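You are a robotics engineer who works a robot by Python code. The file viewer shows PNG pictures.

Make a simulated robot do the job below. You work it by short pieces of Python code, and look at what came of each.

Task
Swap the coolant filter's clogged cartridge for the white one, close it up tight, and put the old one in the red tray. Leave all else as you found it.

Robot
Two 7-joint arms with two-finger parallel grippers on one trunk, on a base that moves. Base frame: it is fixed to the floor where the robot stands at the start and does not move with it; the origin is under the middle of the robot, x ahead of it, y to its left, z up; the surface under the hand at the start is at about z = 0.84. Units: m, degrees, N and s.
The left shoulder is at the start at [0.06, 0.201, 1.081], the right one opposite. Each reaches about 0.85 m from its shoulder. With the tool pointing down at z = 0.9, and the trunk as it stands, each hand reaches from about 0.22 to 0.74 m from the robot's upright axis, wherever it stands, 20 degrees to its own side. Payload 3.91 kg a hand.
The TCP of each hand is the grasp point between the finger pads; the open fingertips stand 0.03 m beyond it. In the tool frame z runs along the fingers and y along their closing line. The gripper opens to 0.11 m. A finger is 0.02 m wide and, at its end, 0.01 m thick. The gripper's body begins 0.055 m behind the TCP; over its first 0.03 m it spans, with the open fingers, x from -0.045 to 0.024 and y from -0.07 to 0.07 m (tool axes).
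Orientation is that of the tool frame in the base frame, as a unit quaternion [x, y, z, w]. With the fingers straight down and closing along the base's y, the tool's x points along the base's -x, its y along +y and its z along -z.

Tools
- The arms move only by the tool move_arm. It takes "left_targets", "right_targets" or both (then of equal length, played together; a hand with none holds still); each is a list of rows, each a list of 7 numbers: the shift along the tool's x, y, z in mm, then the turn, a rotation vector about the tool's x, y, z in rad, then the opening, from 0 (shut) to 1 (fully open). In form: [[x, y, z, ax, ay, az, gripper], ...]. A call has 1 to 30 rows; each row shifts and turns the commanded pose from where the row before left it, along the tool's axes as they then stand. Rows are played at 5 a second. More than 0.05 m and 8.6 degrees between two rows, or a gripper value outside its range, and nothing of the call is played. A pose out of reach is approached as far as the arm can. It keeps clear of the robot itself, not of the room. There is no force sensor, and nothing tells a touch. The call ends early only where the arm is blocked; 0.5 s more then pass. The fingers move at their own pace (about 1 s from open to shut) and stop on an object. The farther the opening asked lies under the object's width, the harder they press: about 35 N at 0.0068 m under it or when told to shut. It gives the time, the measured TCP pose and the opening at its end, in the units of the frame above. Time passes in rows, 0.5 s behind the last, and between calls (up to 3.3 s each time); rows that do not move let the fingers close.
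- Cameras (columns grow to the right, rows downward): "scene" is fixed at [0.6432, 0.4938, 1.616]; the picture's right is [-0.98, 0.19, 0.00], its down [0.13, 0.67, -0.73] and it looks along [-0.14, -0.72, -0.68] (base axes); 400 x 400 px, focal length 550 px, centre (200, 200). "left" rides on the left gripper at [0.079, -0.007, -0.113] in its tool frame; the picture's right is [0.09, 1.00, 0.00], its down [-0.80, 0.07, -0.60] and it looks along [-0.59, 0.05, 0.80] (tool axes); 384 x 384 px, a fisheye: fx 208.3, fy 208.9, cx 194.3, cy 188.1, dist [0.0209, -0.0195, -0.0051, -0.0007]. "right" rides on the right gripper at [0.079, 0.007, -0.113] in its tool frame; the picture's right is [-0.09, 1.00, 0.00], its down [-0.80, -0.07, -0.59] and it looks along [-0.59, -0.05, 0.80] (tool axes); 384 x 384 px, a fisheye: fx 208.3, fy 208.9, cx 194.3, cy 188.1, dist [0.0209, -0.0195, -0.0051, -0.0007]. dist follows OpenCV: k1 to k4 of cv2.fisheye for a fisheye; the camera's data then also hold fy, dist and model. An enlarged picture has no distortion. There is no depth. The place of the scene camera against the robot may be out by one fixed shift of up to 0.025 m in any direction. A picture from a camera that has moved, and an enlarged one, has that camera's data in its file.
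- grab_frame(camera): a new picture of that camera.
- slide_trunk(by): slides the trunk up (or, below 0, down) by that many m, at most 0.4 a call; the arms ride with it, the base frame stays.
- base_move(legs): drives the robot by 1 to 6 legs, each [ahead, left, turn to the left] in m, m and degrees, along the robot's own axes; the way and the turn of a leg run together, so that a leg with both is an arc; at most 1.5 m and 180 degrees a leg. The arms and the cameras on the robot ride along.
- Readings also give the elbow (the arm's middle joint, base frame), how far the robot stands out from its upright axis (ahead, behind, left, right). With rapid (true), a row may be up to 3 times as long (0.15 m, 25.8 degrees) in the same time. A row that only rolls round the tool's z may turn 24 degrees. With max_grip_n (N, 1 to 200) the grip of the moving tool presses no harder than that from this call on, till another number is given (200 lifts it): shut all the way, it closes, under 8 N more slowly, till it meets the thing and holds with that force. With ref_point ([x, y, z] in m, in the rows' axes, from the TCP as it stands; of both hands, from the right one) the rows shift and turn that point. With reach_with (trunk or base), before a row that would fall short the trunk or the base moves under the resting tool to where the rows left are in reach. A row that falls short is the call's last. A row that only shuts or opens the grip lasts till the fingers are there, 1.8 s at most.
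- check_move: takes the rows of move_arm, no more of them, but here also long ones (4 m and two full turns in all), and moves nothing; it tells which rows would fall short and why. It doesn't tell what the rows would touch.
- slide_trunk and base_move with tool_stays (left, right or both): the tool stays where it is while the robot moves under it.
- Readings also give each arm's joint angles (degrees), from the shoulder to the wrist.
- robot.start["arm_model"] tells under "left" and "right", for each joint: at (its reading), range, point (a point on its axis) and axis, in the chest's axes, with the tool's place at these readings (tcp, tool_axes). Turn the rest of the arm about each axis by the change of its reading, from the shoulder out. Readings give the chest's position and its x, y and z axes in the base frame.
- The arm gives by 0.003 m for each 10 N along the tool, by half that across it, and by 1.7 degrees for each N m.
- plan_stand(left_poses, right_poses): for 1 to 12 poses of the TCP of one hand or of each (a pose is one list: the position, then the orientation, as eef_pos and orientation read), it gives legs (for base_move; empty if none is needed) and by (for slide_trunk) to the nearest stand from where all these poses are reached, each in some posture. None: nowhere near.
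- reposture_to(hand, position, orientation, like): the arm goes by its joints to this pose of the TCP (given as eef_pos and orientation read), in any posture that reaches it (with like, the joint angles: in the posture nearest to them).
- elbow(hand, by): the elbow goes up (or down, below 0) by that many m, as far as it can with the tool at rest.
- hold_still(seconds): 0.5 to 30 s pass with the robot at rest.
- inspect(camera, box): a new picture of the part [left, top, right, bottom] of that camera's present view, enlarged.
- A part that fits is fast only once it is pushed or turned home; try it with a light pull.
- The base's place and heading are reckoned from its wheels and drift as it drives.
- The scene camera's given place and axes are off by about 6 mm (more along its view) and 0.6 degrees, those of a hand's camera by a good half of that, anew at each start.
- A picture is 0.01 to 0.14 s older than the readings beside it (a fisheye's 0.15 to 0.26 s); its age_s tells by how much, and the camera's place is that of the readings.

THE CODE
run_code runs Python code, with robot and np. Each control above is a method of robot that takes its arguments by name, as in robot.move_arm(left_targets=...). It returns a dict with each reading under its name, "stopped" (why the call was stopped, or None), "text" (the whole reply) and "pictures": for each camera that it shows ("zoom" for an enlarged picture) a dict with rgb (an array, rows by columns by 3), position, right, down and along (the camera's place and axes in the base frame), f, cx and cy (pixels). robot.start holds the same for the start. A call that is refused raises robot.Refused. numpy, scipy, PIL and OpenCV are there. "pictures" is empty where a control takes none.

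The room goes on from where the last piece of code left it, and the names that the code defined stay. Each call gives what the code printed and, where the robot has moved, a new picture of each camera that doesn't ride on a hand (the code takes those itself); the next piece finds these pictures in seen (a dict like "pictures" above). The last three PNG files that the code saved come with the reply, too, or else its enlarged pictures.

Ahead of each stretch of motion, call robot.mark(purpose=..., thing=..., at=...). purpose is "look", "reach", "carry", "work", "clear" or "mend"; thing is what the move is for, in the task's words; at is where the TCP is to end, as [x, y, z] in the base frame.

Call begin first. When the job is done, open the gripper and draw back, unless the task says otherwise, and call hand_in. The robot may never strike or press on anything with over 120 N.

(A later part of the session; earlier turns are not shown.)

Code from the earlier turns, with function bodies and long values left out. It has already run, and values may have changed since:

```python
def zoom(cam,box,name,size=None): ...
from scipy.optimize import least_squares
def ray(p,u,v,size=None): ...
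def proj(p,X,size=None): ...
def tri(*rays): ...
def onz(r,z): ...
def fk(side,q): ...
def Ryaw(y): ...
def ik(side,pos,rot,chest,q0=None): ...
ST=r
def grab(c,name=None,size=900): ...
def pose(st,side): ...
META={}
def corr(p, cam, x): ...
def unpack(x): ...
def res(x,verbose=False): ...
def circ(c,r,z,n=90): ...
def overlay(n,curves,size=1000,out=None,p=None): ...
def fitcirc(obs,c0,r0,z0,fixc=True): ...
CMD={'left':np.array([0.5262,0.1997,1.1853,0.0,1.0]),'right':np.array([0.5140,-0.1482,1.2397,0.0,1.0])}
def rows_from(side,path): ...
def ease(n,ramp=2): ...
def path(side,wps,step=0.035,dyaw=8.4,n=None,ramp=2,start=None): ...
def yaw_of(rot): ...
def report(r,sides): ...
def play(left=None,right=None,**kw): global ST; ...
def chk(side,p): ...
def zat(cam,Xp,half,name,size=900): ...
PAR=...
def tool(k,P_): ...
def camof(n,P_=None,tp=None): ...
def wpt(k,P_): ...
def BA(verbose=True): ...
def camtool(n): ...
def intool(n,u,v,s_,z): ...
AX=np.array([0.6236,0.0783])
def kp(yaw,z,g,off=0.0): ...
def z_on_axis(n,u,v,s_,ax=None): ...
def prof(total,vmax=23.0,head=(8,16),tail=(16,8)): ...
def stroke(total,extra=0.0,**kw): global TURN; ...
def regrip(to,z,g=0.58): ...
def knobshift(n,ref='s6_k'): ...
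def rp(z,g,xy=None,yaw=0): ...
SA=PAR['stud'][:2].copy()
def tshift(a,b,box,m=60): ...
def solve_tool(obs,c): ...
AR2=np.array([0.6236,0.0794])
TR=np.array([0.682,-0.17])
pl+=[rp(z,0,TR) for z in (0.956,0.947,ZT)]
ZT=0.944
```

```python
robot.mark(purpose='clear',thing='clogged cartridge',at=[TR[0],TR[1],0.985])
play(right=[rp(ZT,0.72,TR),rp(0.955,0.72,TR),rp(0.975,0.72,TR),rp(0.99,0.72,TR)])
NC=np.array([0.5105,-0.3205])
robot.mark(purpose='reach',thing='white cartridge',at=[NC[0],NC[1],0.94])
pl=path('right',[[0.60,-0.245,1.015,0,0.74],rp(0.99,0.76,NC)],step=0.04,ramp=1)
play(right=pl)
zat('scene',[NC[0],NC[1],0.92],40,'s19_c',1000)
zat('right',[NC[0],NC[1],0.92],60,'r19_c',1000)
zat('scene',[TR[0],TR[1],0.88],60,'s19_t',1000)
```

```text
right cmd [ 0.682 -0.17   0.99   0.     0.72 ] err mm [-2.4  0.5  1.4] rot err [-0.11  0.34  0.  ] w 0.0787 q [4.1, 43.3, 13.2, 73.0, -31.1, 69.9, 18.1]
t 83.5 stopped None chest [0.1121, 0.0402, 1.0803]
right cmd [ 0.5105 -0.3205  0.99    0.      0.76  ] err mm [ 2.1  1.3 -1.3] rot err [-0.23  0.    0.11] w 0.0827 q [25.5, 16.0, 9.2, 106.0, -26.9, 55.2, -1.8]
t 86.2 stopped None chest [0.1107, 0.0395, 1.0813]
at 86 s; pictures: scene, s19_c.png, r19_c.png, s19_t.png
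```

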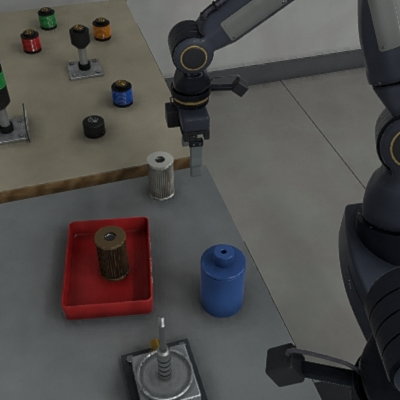

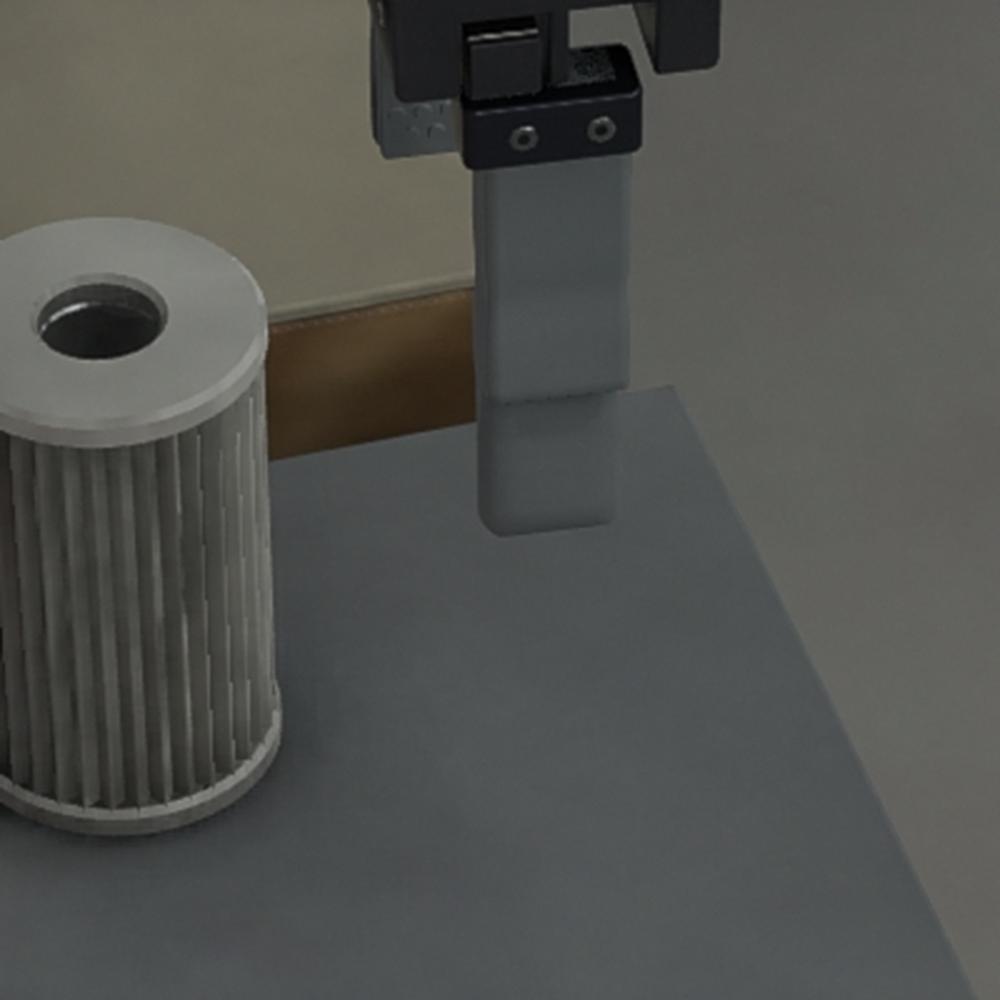

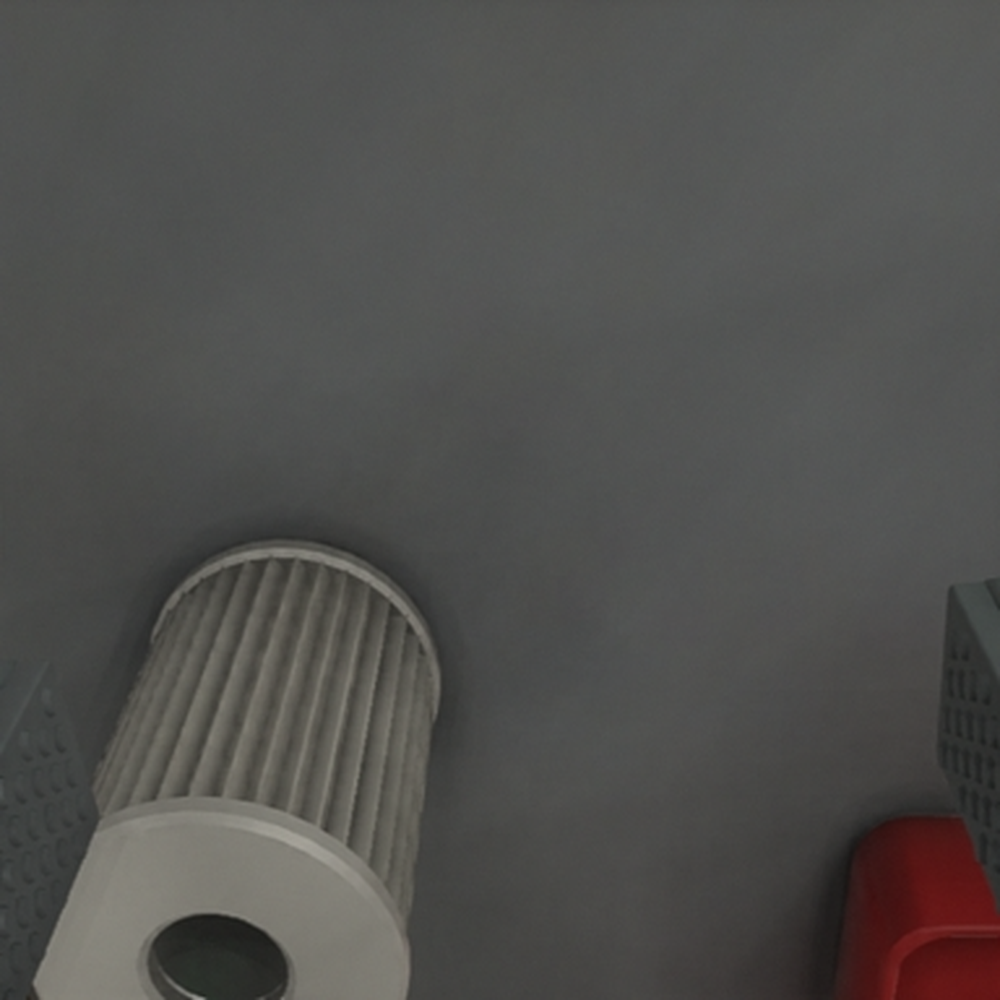

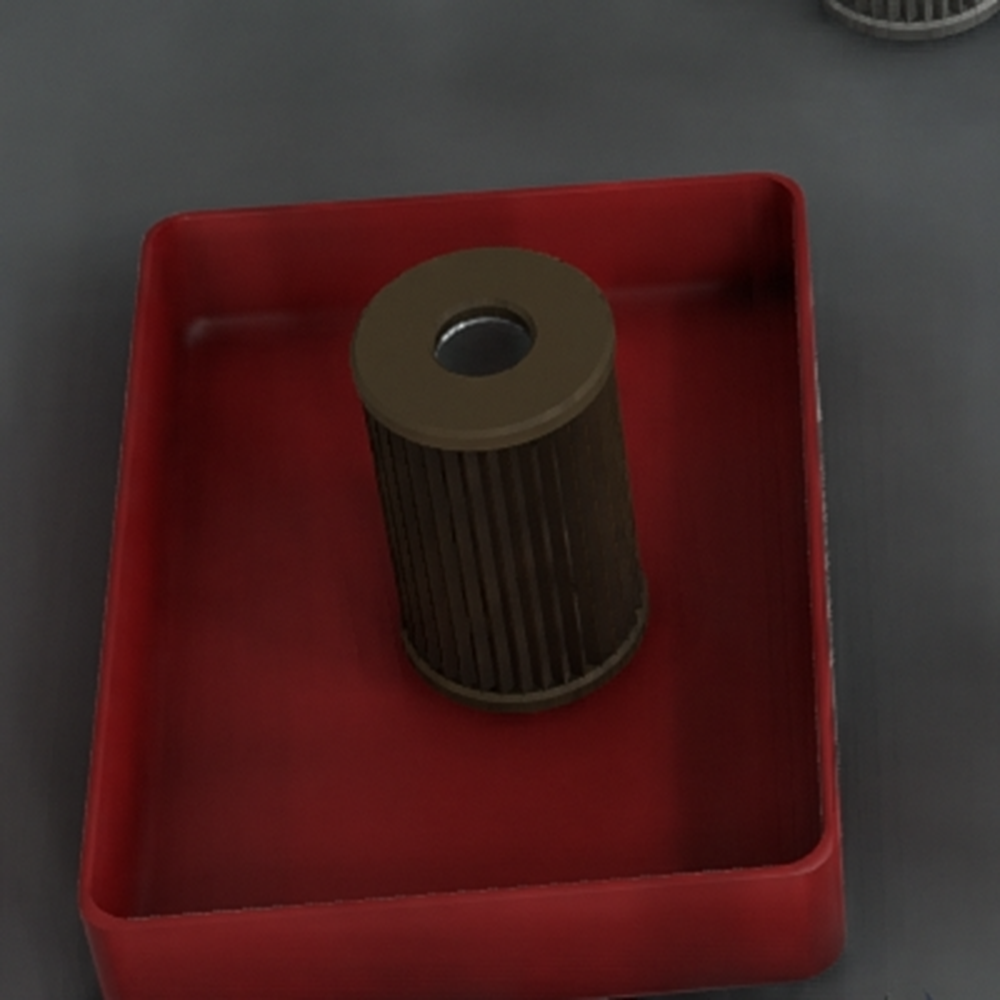

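```python
zat('scene',[0.565,-0.355,0.89],40,'s20_c',1000)
zat('right',[0.565,-0.355,0.90],55,'r20_c',1000)
grab('right','R20',1000);META['R20']=('right',ST,1)
```

```text
at 86 s; pictures: s20_c.png, r20_c.png, R20.png
```

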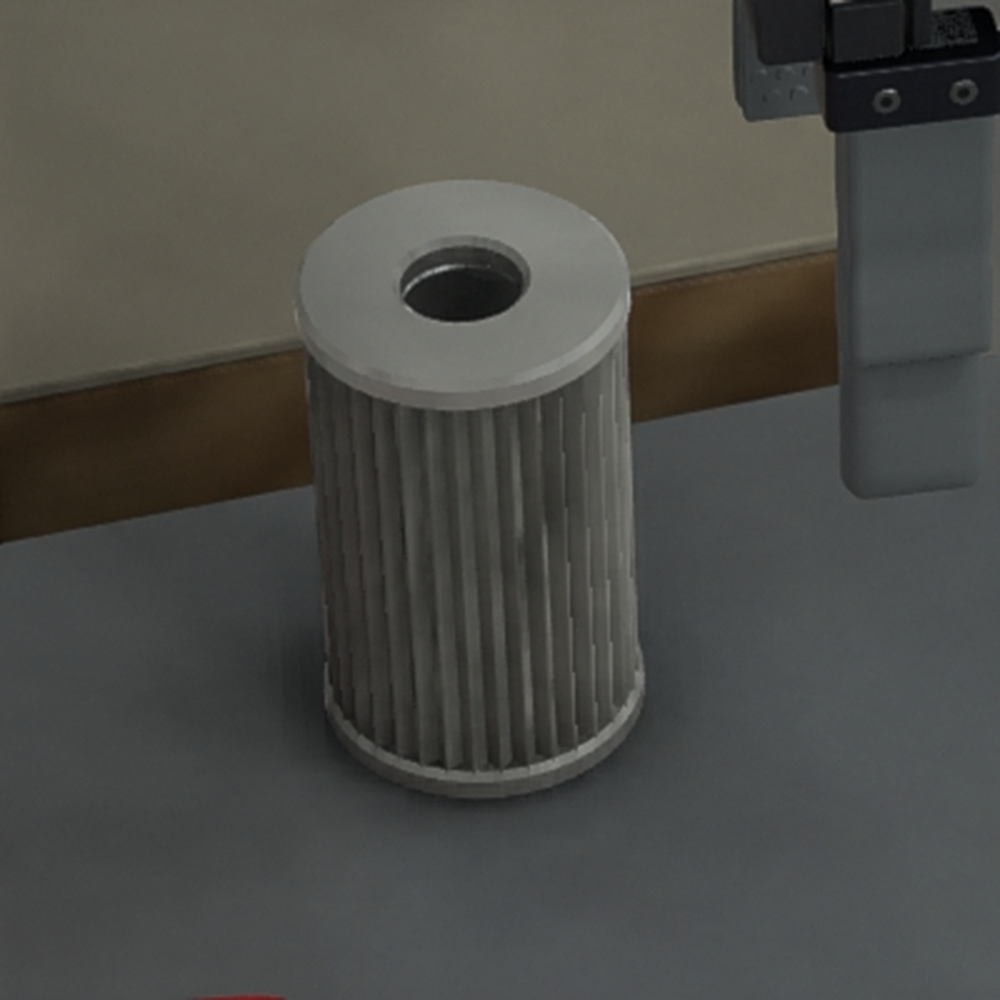

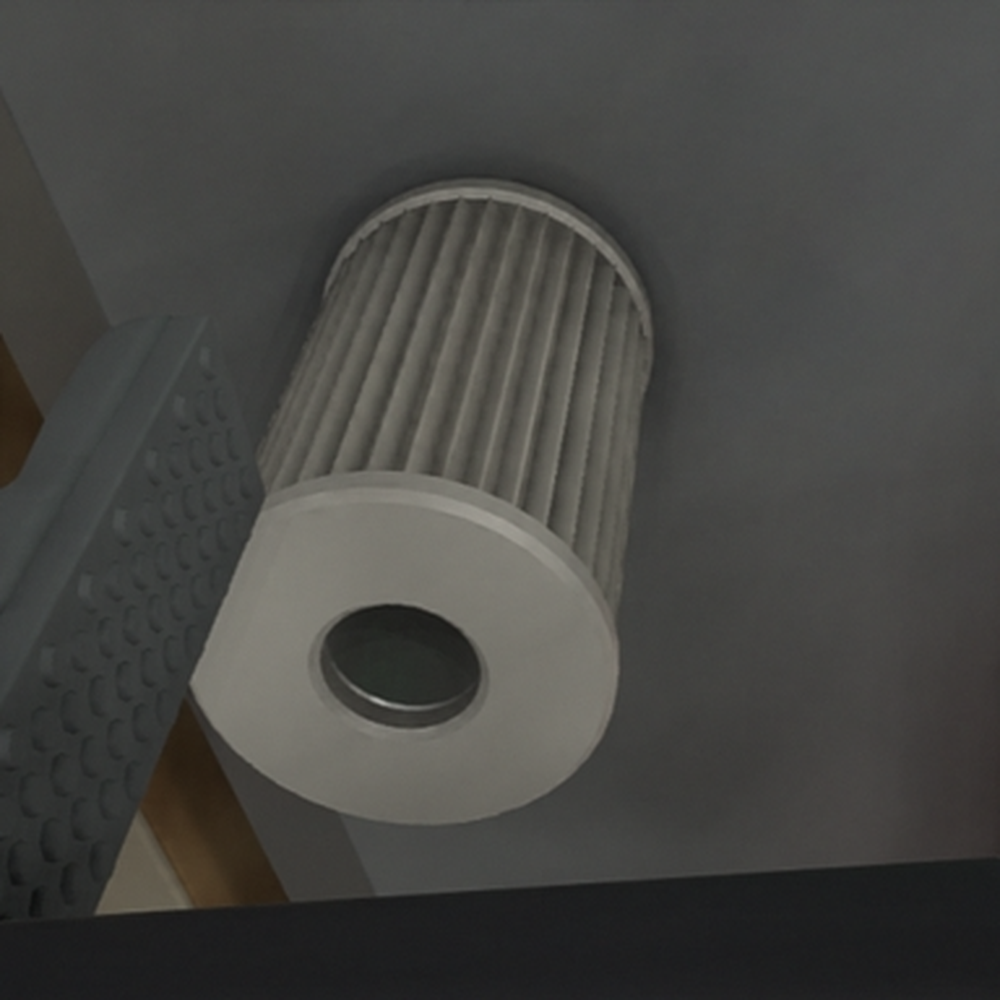

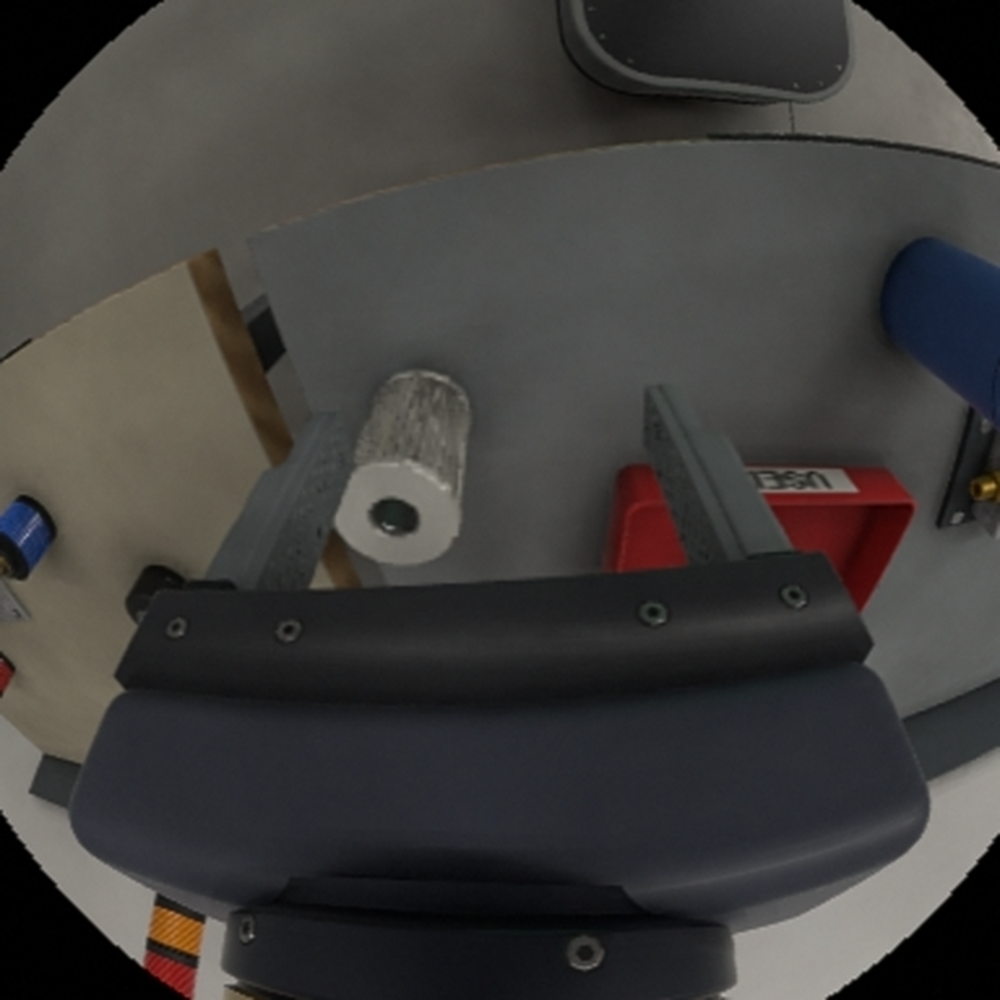

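```python
print('scene',onz(ray(camof('s20_c'),465,279,1000),PAR['cart'][2]), 'old', onz(ray(camof('s_c'),451,228,900),PAR['cart'][2]))
# hand-frame fit of top circle with known radius
def fit_tool_circle(n,uvs,r,c0,s_=1000):
    cam=camtool(n)
    f=lambda v:np.array([np.linalg.norm(onz(ray(cam,u,w,s_),v[2])[:2]-v[:2])-r for u,w in uvs])*1000
    s=least_squares(f,c0,x_scale=0.001);return s.x,s.fun.round(2)
print(fit_tool_circle('r20_c',[(618,670),(585,765),(430,824),(300,795),(215,725),(390,485),(500,512),(590,585),(300,498)],0.0265,[-0.05,-0.03,0.063]))
print(fit_tool_circle('r20_c',[(326,292),(370,215),(480,180),(580,212),(652,330)],0.0265,[-0.05,-0.03,0.148]))
for z in (0.061,0.063,0.065): print(z,intool('r20_c',398,668,1000,z))
print(fit_tool_circle('r17_f',[(288,720),(706,715),(500,908),(350,850),(650,848),(500,540),(370,582),(630,578)],0.0265,[0,0,0.011]))
print(fit_tool_circle('r17_f',[(372,430),(420,370),(505,340),(590,365),(648,445)],0.0265,[0,0,0.098]))
o,d=ray(camof('s19_c'),552,530,1000);y=-0.3205+0.0414+0.009;print(o+d*(y-o[1])/d[1])
```

```text
scene [ 0.5662 -0.3691  0.9261] old [ 0.5103 -0.3208  0.9261]
(array([-0.0511, -0.0454,  0.0539]), array([-0.33,  0.11, -0.02,  0.11, -0.05,  0.1 ,  0.2 ,  0.1 , -0.21]))
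(array([-0.0521, -0.0461,  0.1412]), array([ 0.  ,  0.02, -0.05,  0.05, -0.01]))
0.061 [-0.0567 -0.0485  0.061 ]
0.063 [-0.0583 -0.0492  0.063 ]
0.065 [-0.0599 -0.0499  0.065 ]
(array([0.0012, 0.0006, 0.0117]), array([-0.25, -0.53,  0.73, -0.13, -0.41,  0.37, -0.35,  0.52]))
(array([0.0019, 0.0011, 0.0955]), array([ 0.09, -0.17,  0.06,  0.06, -0.05]))
[ 0.5118 -0.2701  0.9557]
at 86 s; pictures: none, as the robot has not moved
```

```python
NC=np.array([0.5652,-0.3682]);ZN=0.9425
robot.mark(purpose='reach',thing='white cartridge',at=[NC[0],NC[1],ZN])
pl=path('right',[[0.555,-0.361,0.982,0,0.78],rp(0.962,0.76,NC),rp(ZN,0.74,NC)],step=0.02,ramp=1)
print(np.array(pl)[:,:3])
play(right=pl)
zat('scene',[NC[0],NC[1],0.90],40,'s21_c',1000)
zat('right',[NC[0],NC[1],0.91],70,'r21_c',1000)
```

```text
[[ 0.52   -0.3297  0.9898]
 [ 0.5365 -0.3453  0.9878]
 [ 0.5501 -0.3571  0.9841]
 [ 0.5617 -0.3658  0.9738]
 [ 0.5652 -0.3682  0.9532]
 [ 0.5652 -0.3682  0.9425]]
right cmd [ 0.5652 -0.3682  0.9425  0.      0.74  ] err mm [-0.4 -1.   2.5] rot err [0.23 0.23 0.11] w 0.0817 q [28.7, 28.7, 6.9, 92.3, -27.1, 54.4, -7.7]
t 88.4 stopped None chest [0.111, 0.0394, 1.0813]
at 88 s; pictures: scene, s21_c.png, r21_c.png
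```

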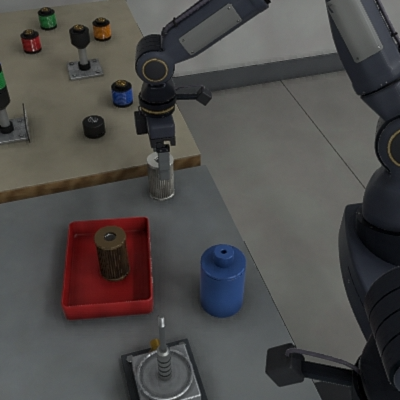

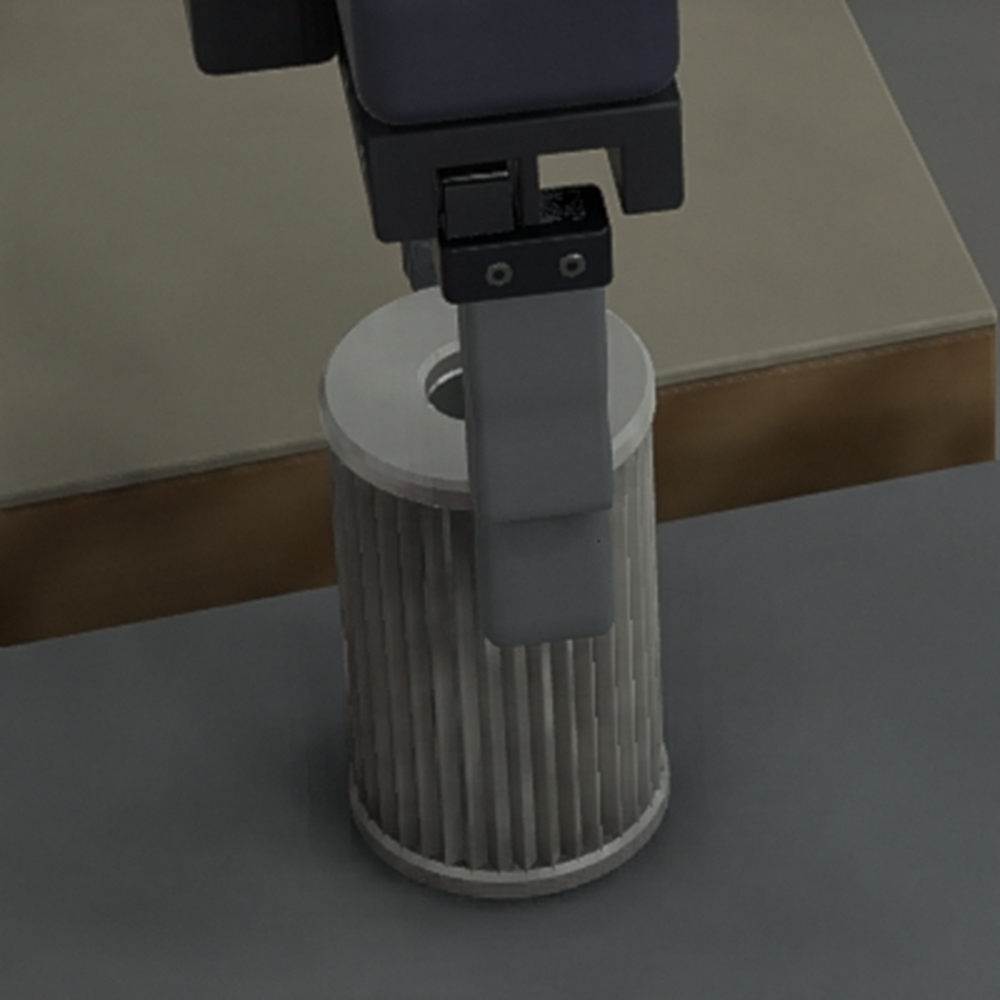

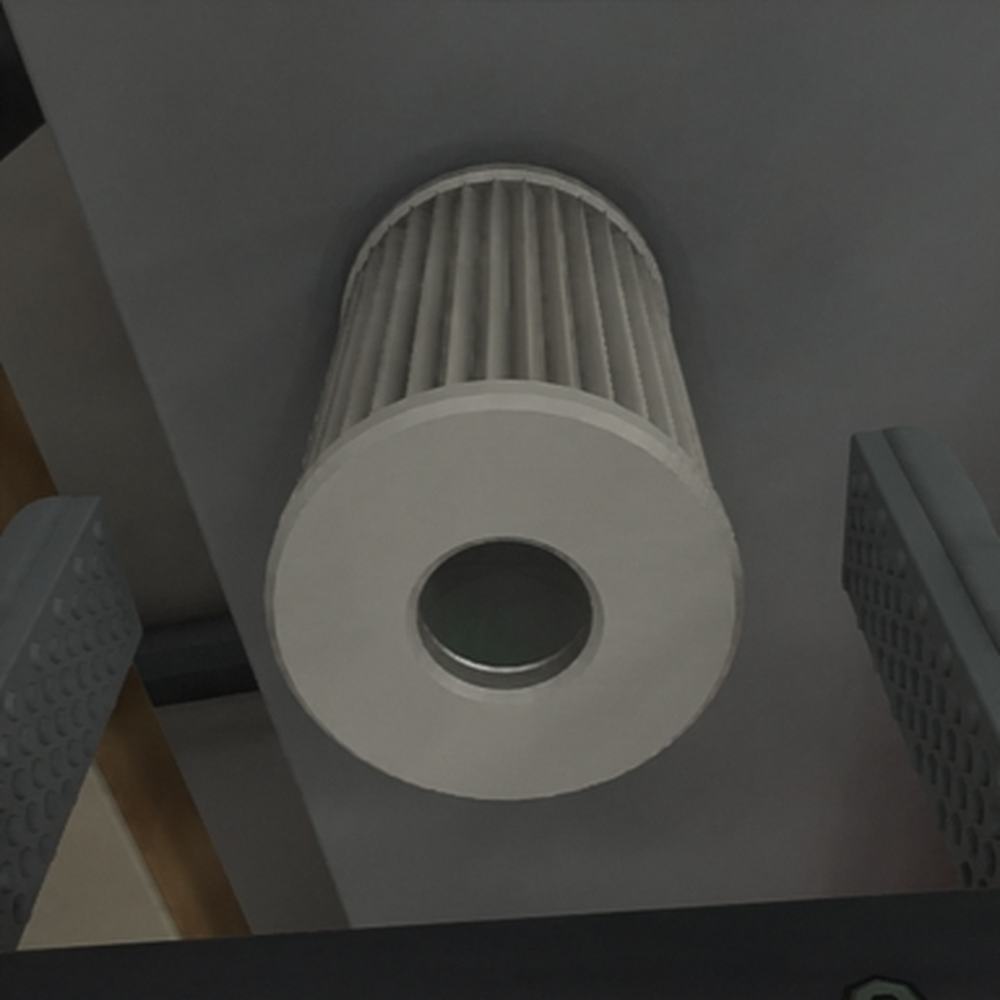

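```python
print(fit_tool_circle('r21_c',[(266,600),(743,600),(505,800),(340,735),(670,742),(500,392),(360,436),(650,436)],0.0268,[0,0,0.012]))
print(fit_tool_circle('r21_c',[(345,290),(400,205),(500,164),(610,200),(662,275)],0.0268,[0,0,0.1]))
for z in (0.012,0.014,0.016): print(z,intool('r21_c',505,616,1000,z))
o,d=ray(camof('s21_c'),550,640,1000);y=-0.3682-0.002+0.0408+0.009;print(o+d*(y-o[1])/d[1])
```

```text
(array([-0.0014,  0.0032,  0.0138]), array([ 0.19, -0.16,  0.46, -0.56, -0.01,  0.19, -0.01, -0.11]))
(array([-0.0009,  0.0032,  0.0975]), array([ 0.13, -0.27,  0.15,  0.08, -0.09]))
0.012 [-0.0002  0.0032  0.012 ]
0.014 [-0.0015  0.0031  0.014 ]
0.016 [-0.0027  0.0029  0.016 ]
[ 0.5643 -0.3204  0.912 ]
at 88 s; pictures: none, as the robot has not moved
```

```python
NC=np.array([0.5664,-0.3654]);ZN=0.9405
robot.mark(purpose='reach',thing='white cartridge',at=[NC[0],NC[1],ZN])
r=play(right=[rp(ZN,0.66,NC),rp(ZN,0,NC)],max_grip_n=25)
zat('right',[NC[0],NC[1],0.91],70,'r22_c',1000)
if 0.049<r['right_width']<0.057:
    AR3=np.array([0.6226,0.0792])
    robot.mark(purpose='carry',thing='white cartridge',at=[AR3[0],AR3[1],1.15])
    pl=[rp(0.946,0,NC),rp(0.962,0,NC)]
    pl+=path('right',[[0.569,-0.345,1.02,0,0],[0.588,-0.22,1.115,0,0],[0.613,-0.02,1.158,0,0],rp(1.155,0,AR3)],step=0.039,ramp=2,start=pl[-1])
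    print(np.array(pl)[:,:3]);chk('right',pl)
    play(right=pl)
    zat('right',[AX[0],AX[1],1.08],75,'r23_f',1000)
    zat('scene',[AX[0],AX[1],1.08],52,'s23_c',1000)
```

```text
right cmd [ 0.5664 -0.3654  0.9405  0.      0.    ] err mm [-1.  -0.4  3. ] rot err [0.23 0.11 0.11] w 0.0529 q [28.3, 28.8, 6.9, 92.4, -27.2, 54.2, -7.3]
t 91.2 stopped None chest [0.111, 0.0394, 1.0813]
[[ 0.5664 -0.3654  0.946 ]
 [ 0.5664 -0.3654  0.962 ]
 [ 0.5668 -0.3619  0.9771]
 [ 0.568  -0.3523  1.0053]
 [ 0.571  -0.331   1.0395]
 [ 0.576  -0.2987  1.0703]
 [ 0.5821 -0.2601  1.0962]
 [ 0.5879 -0.2206  1.1148]
 [ 0.5933 -0.1811  1.1284]
 [ 0.5988 -0.139   1.1407]
 [ 0.6043 -0.0954  1.1505]
 [ 0.6095 -0.0515  1.1566]
 [ 0.6143 -0.008   1.158 ]
 [ 0.6186  0.0354  1.1575]
 [ 0.6213  0.0646  1.1561]
 [ 0.6226  0.0792  1.155 ]]
every row is in reach
right cmd [0.6226 0.0792 1.155  0.     0.    ] err mm [-1.6 -1.2  0. ] rot err [0.11 0.11 0.  ] w 0.0529 q [-26.1, 47.3, 20.7, 53.7, -29.8, 95.0, 43.3]
t 94.9 stopped None chest [0.1119, 0.0417, 1.0807]
at 95 s; pictures: scene, r22_c.png, r23_f.png, s23_c.png
```

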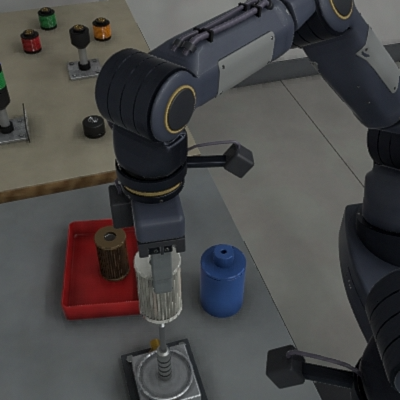

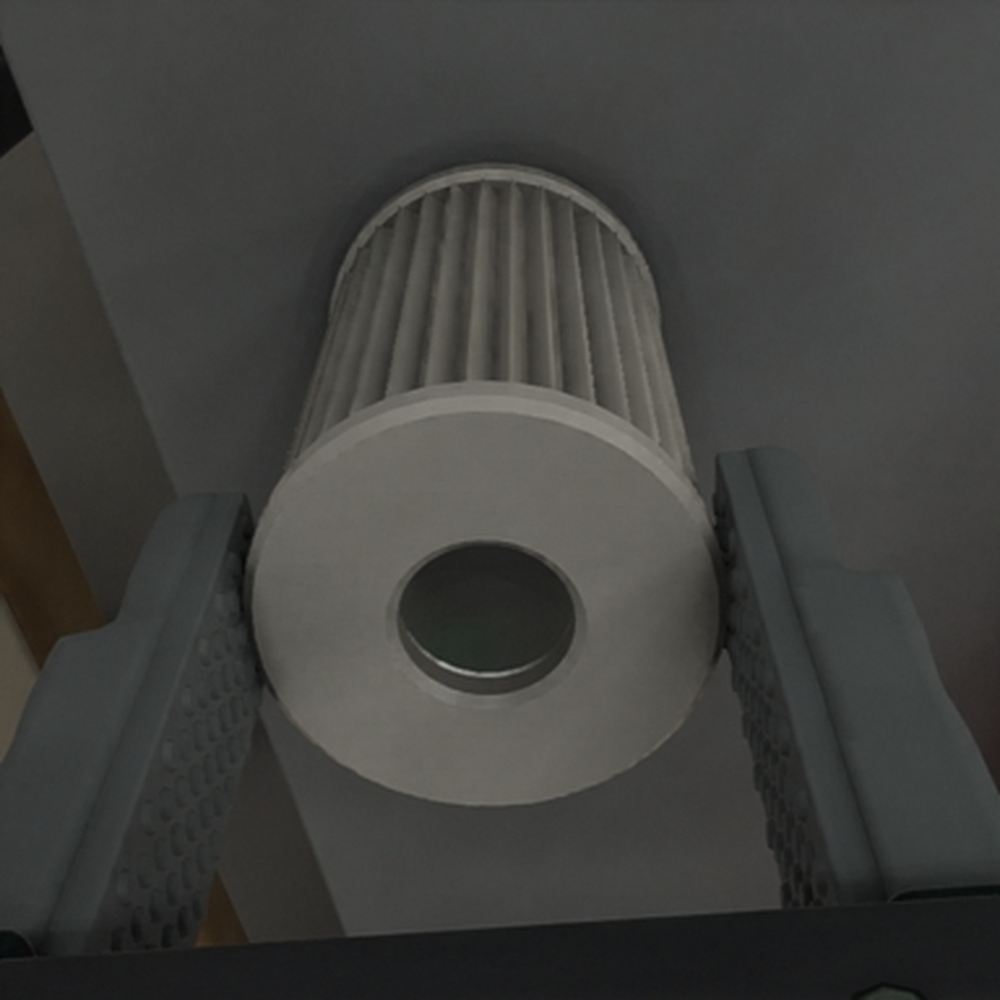

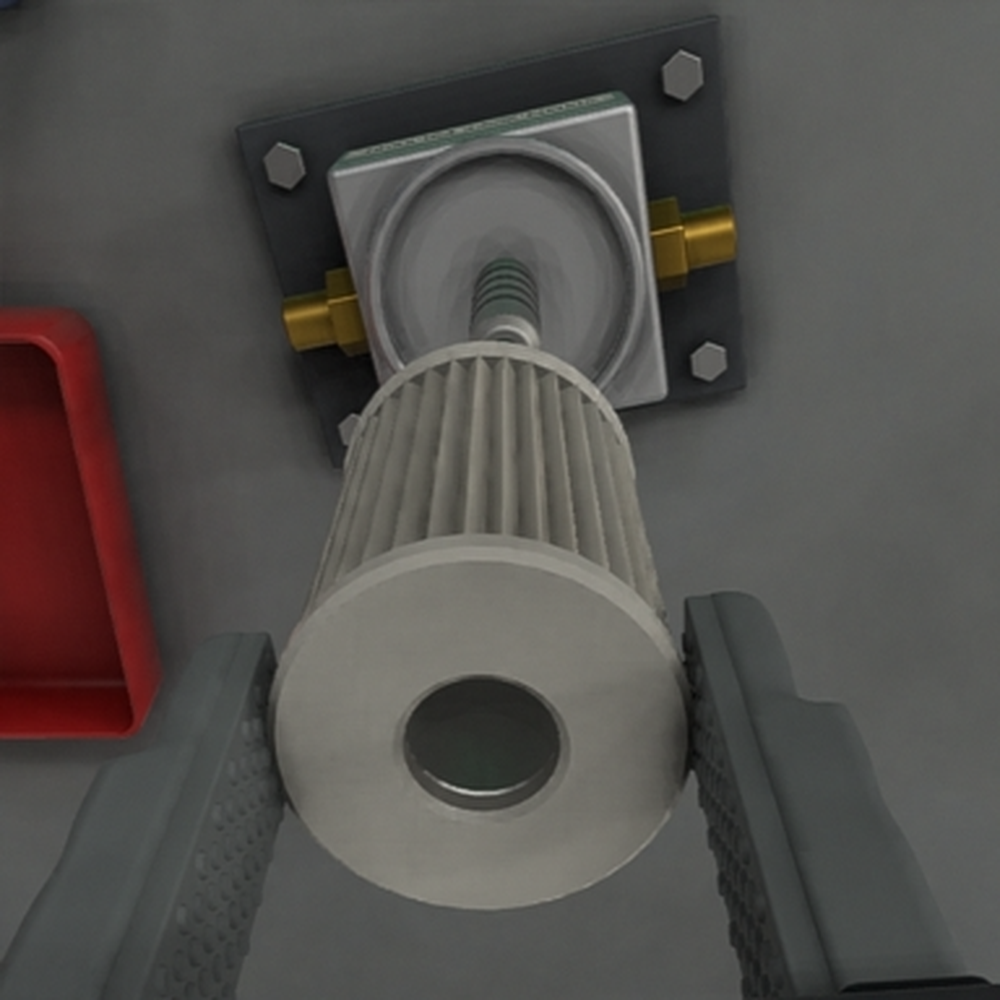

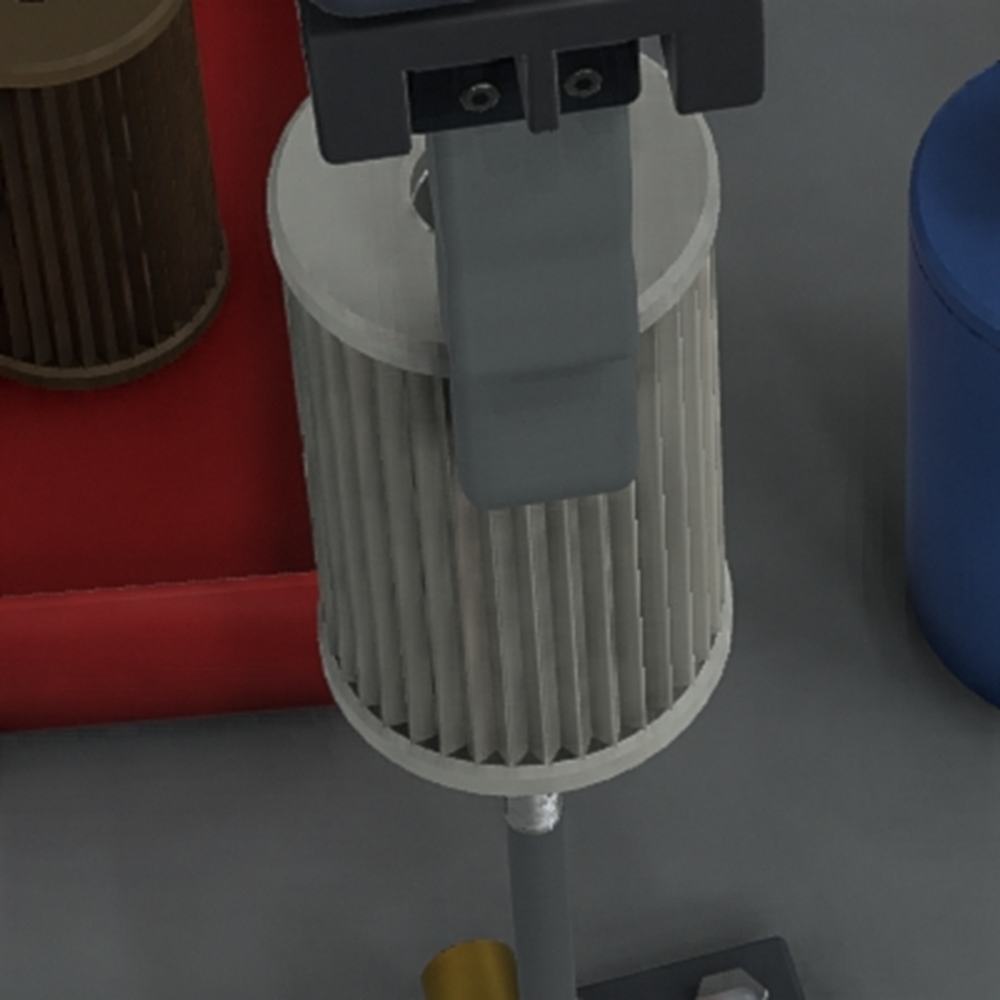

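```python
t,rot=solve_tool([('r23_f','b1',683,75,1000),('r23_f','b2',284,166,1000),('r23_f','b4',709,361,1000)],CMD['right'])
a,_=fit_tool_circle('r23_f',[(275,735),(691,730),(487,910),(335,850),(635,852),(487,545),(355,588),(615,582)],0.0268,[0,0,0.012]);print(a,_)
b,_=fit_tool_circle('r23_f',[(355,425),(410,365),(492,341),(575,365),(628,435)],0.0268,[0,0,0.098]);print(b,_)
print('top',t+rot.apply(a),'bottom',t+rot.apply(b),'stud',PAR['stud'])
print('bottom',fitcirc([('s23_c',1000,[(321,655),(732,625),(525,796),(400,762),(660,745)])],SA,0.027,1.05))
print('top',fitcirc([('s23_c',1000,[(268,195),(719,185)])],SA,0.027,1.14))
```

```text
true-cmd mm [ 0.2 -4.  -2.4] rot [-0.01  0.    0.02] rms 0.27
[-0.0006  0.0006  0.0135] [-0.16 -0.63  0.73 -0.23 -0.28  0.35 -0.37  0.52]
[0.0016 0.0006 0.0947] [ 0.14 -0.22 -0.05  0.28 -0.15]
top [0.6234 0.0758 1.1391] bottom [0.6212 0.0758 1.058 ] stud [0.6237 0.0779 1.0326]
bottom (array([0.0266, 1.0545]), array([-0.7,  0.9,  0.3, -0.7,  0.2]))
top (array([0.0284, 1.1298]), array([ 0., -0.]))
at 95 s; pictures: none, as the robot has not moved
```

```python
AR3=np.array([0.6229,0.0802])
robot.mark(purpose='carry',thing='white cartridge',at=[AR3[0],AR3[1],0.987])
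pl=[rp(z,0,AR3) for z in (1.148,1.136,1.12,1.10,1.082,1.068,1.06)]
play(right=pl)
zat('right',[AX[0],AX[1],0.97],80,'r24_f',1000)
zat('scene',[AX[0],AX[1],0.97],52,'s24_c',1000)
```

```text
right cmd [0.6229 0.0802 1.06   0.     0.    ] err mm [ 0.2  1.2 -0.1] rot err [0.11 0.11 0.11] w 0.0529 q [-22.8, 49.7, 18.7, 66.6, -30.6, 79.9, 46.1]
t 97.4 stopped None chest [0.112, 0.0417, 1.0807]
at 97 s; pictures: scene, r24_f.png, s24_c.png
```

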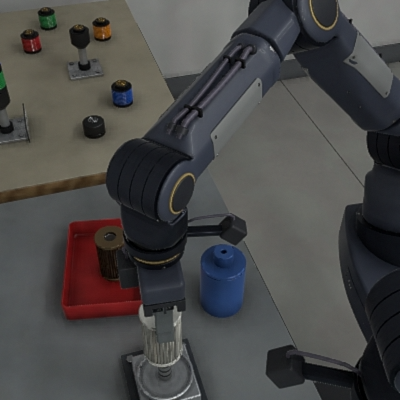

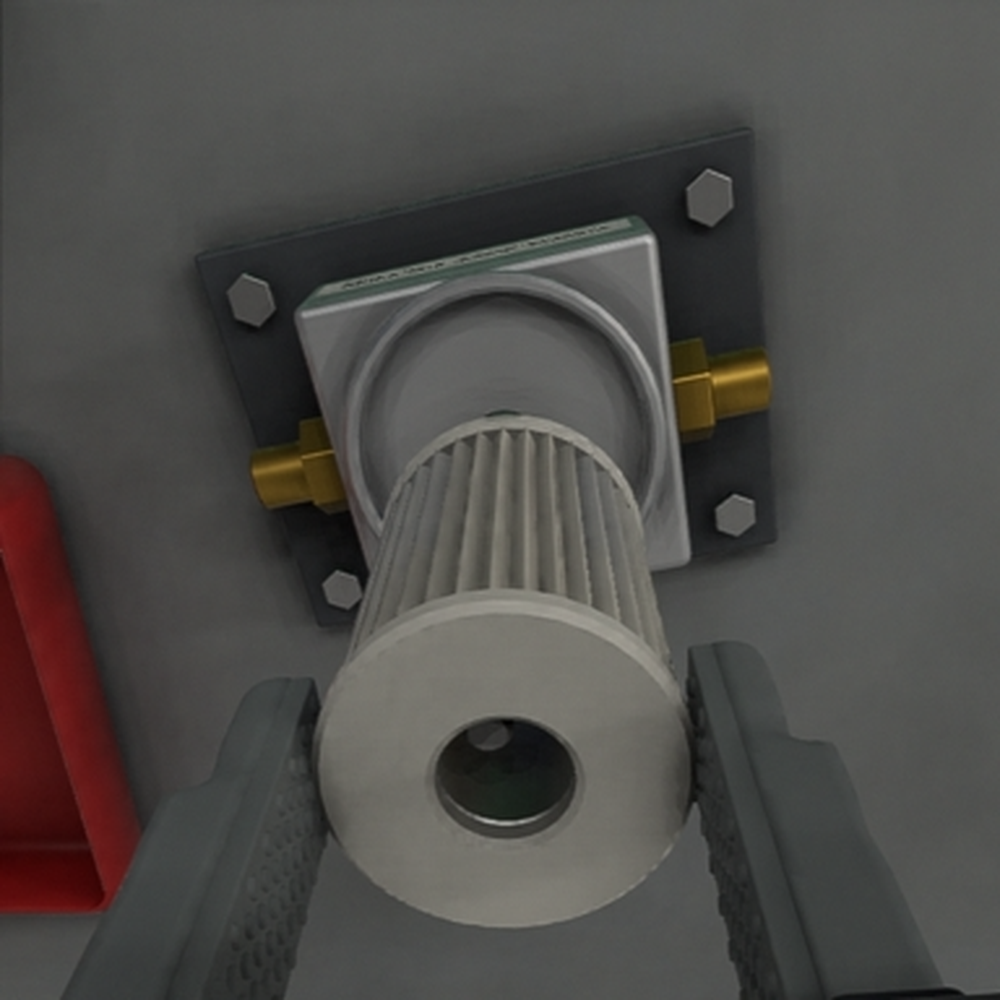

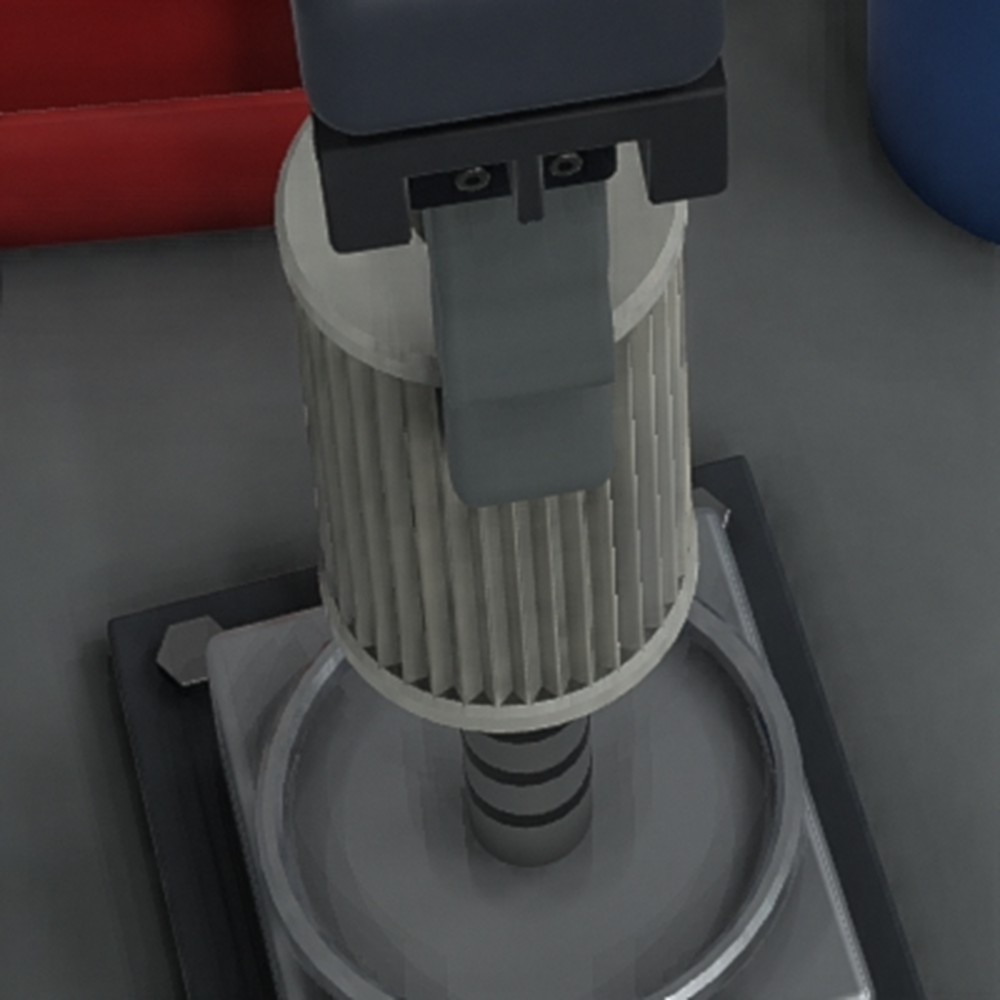

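```python
t,rot=solve_tool([('r24_f','b1',710,198,1000),('r24_f','b2',251,301,1000),('r24_f','b4',735,515,1000),('r24_f','b3',342,590,1000),('r24_f','stud',489,735,1000)],CMD['right'])
print('top',t+rot.apply(a),'bottom',t+rot.apply([0,0.0006,0.099]),'stud',PAR['stud'])
print('bottom',fitcirc([('s24_c',1000,[(324,600),(697,565),(515,733),(400,703),(630,690)])],SA,0.027,0.96))
```

```text
true-cmd mm [ 1.5  0.1 -2.8] rot [ 0.1  -0.11  0.05] rms 0.46
top [0.625  0.0809 1.0437] bottom [0.6246 0.081  0.9582] stud [0.6237 0.0779 1.0326]
bottom (array([0.0266, 0.9542]), array([ 0.5, -0.4,  0.2, -0.1, -0.1]))
at 97 s; pictures: none, as the robot has not moved
```

```python
AR3=np.array([0.6220,0.0773])
robot.mark(purpose='carry',thing='white cartridge',at=[AR3[0],AR3[1],0.987])
pl=[rp(z,0,AR3) for z in (1.0595,1.057,1.053,1.049,1.045)]
play(right=pl)
zat('right',[AX[0],AX[1],0.97],80,'r25_f',1000)
zat('scene',[AX[0],AX[1],0.97],52,'s25_c',1000)
print(tshift('s24_c','s25_c',(400,130,640,230),120),tshift('s24_c','s25_c',(340,640,440,720),120))
```

```text
right cmd [0.622  0.0773 1.045  0.     0.    ] err mm [-1.4  1.8  0. ] rot err [0.11 0.11 0.11] w 0.0529 q [-21.4, 50.3, 19.8, 68.7, -32.0, 77.9, 47.1]
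t 98.8 stopped None chest [0.1111, 0.0404, 1.0797]
(12, 65, 0.96) (13, 45, 0.96)
at 99 s; pictures: scene, r25_f.png, s25_c.png
```

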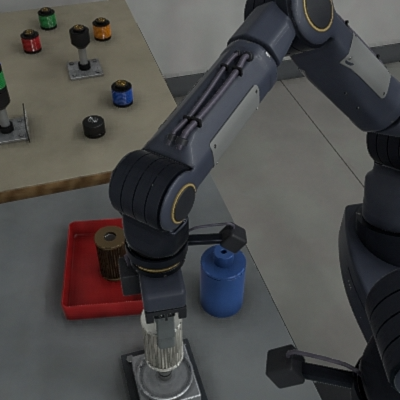

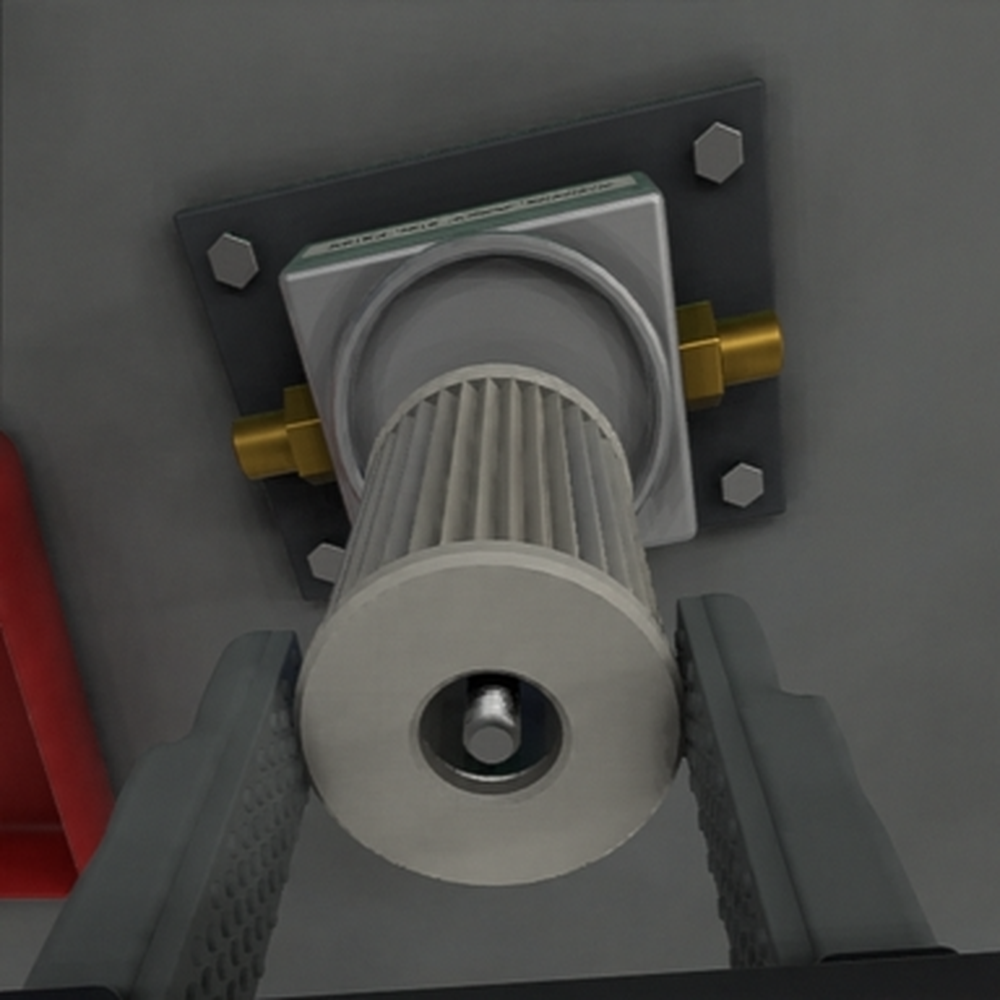

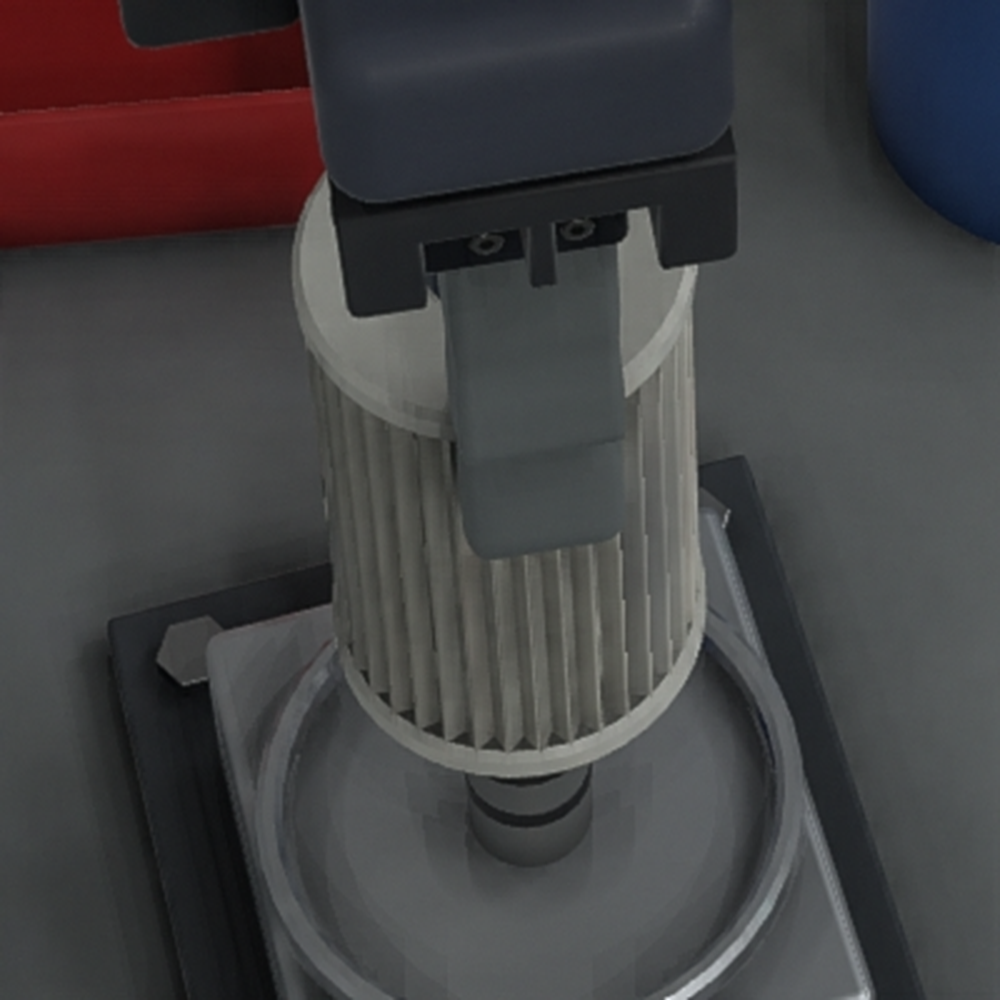

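```python
t,rot=solve_tool([('r25_f','b1',719,153,1000),('r25_f','b2',233,261,1000),('r25_f','b4',742,485,1000),('r25_f','stud',491,742,1000)],CMD['right'])
print('top',t+rot.apply(a),'bottom',t+rot.apply([0,0.0006,0.099]))
robot.mark(purpose='work',thing='white cartridge (press onto its seat)',at=[AR3[0],AR3[1],0.985])
pl=[rp(z,0,AR3) for z in (1.039,1.03,1.02,1.01,1.001,0.994,0.989,0.986,0.984)]
play(right=pl)
zat('right',[AX[0],AX[1],0.96],75,'r26_f',1000)
zat('scene',[AX[0],AX[1],0.95],52,'s26_c',1000)
```

```text
true-cmd mm [ 1.3  0.3 -1. ] rot [0.04 0.   0.08] rms 0.32
top [0.6239 0.0782 1.0305] bottom [0.6233 0.0783 0.945 ]
right cmd [0.622  0.0773 0.984  0.     0.    ] err mm [-0.9  1.6  4.4] rot err [ 0.23 -0.23  0.11] w 0.0529 q [-20.0, 53.4, 18.0, 73.5, -33.4, 69.6, 48.4]
t 100.8 stopped None chest [0.1108, 0.0405, 1.0799]
at 101 s; pictures: scene, r26_f.png, s26_c.png
```

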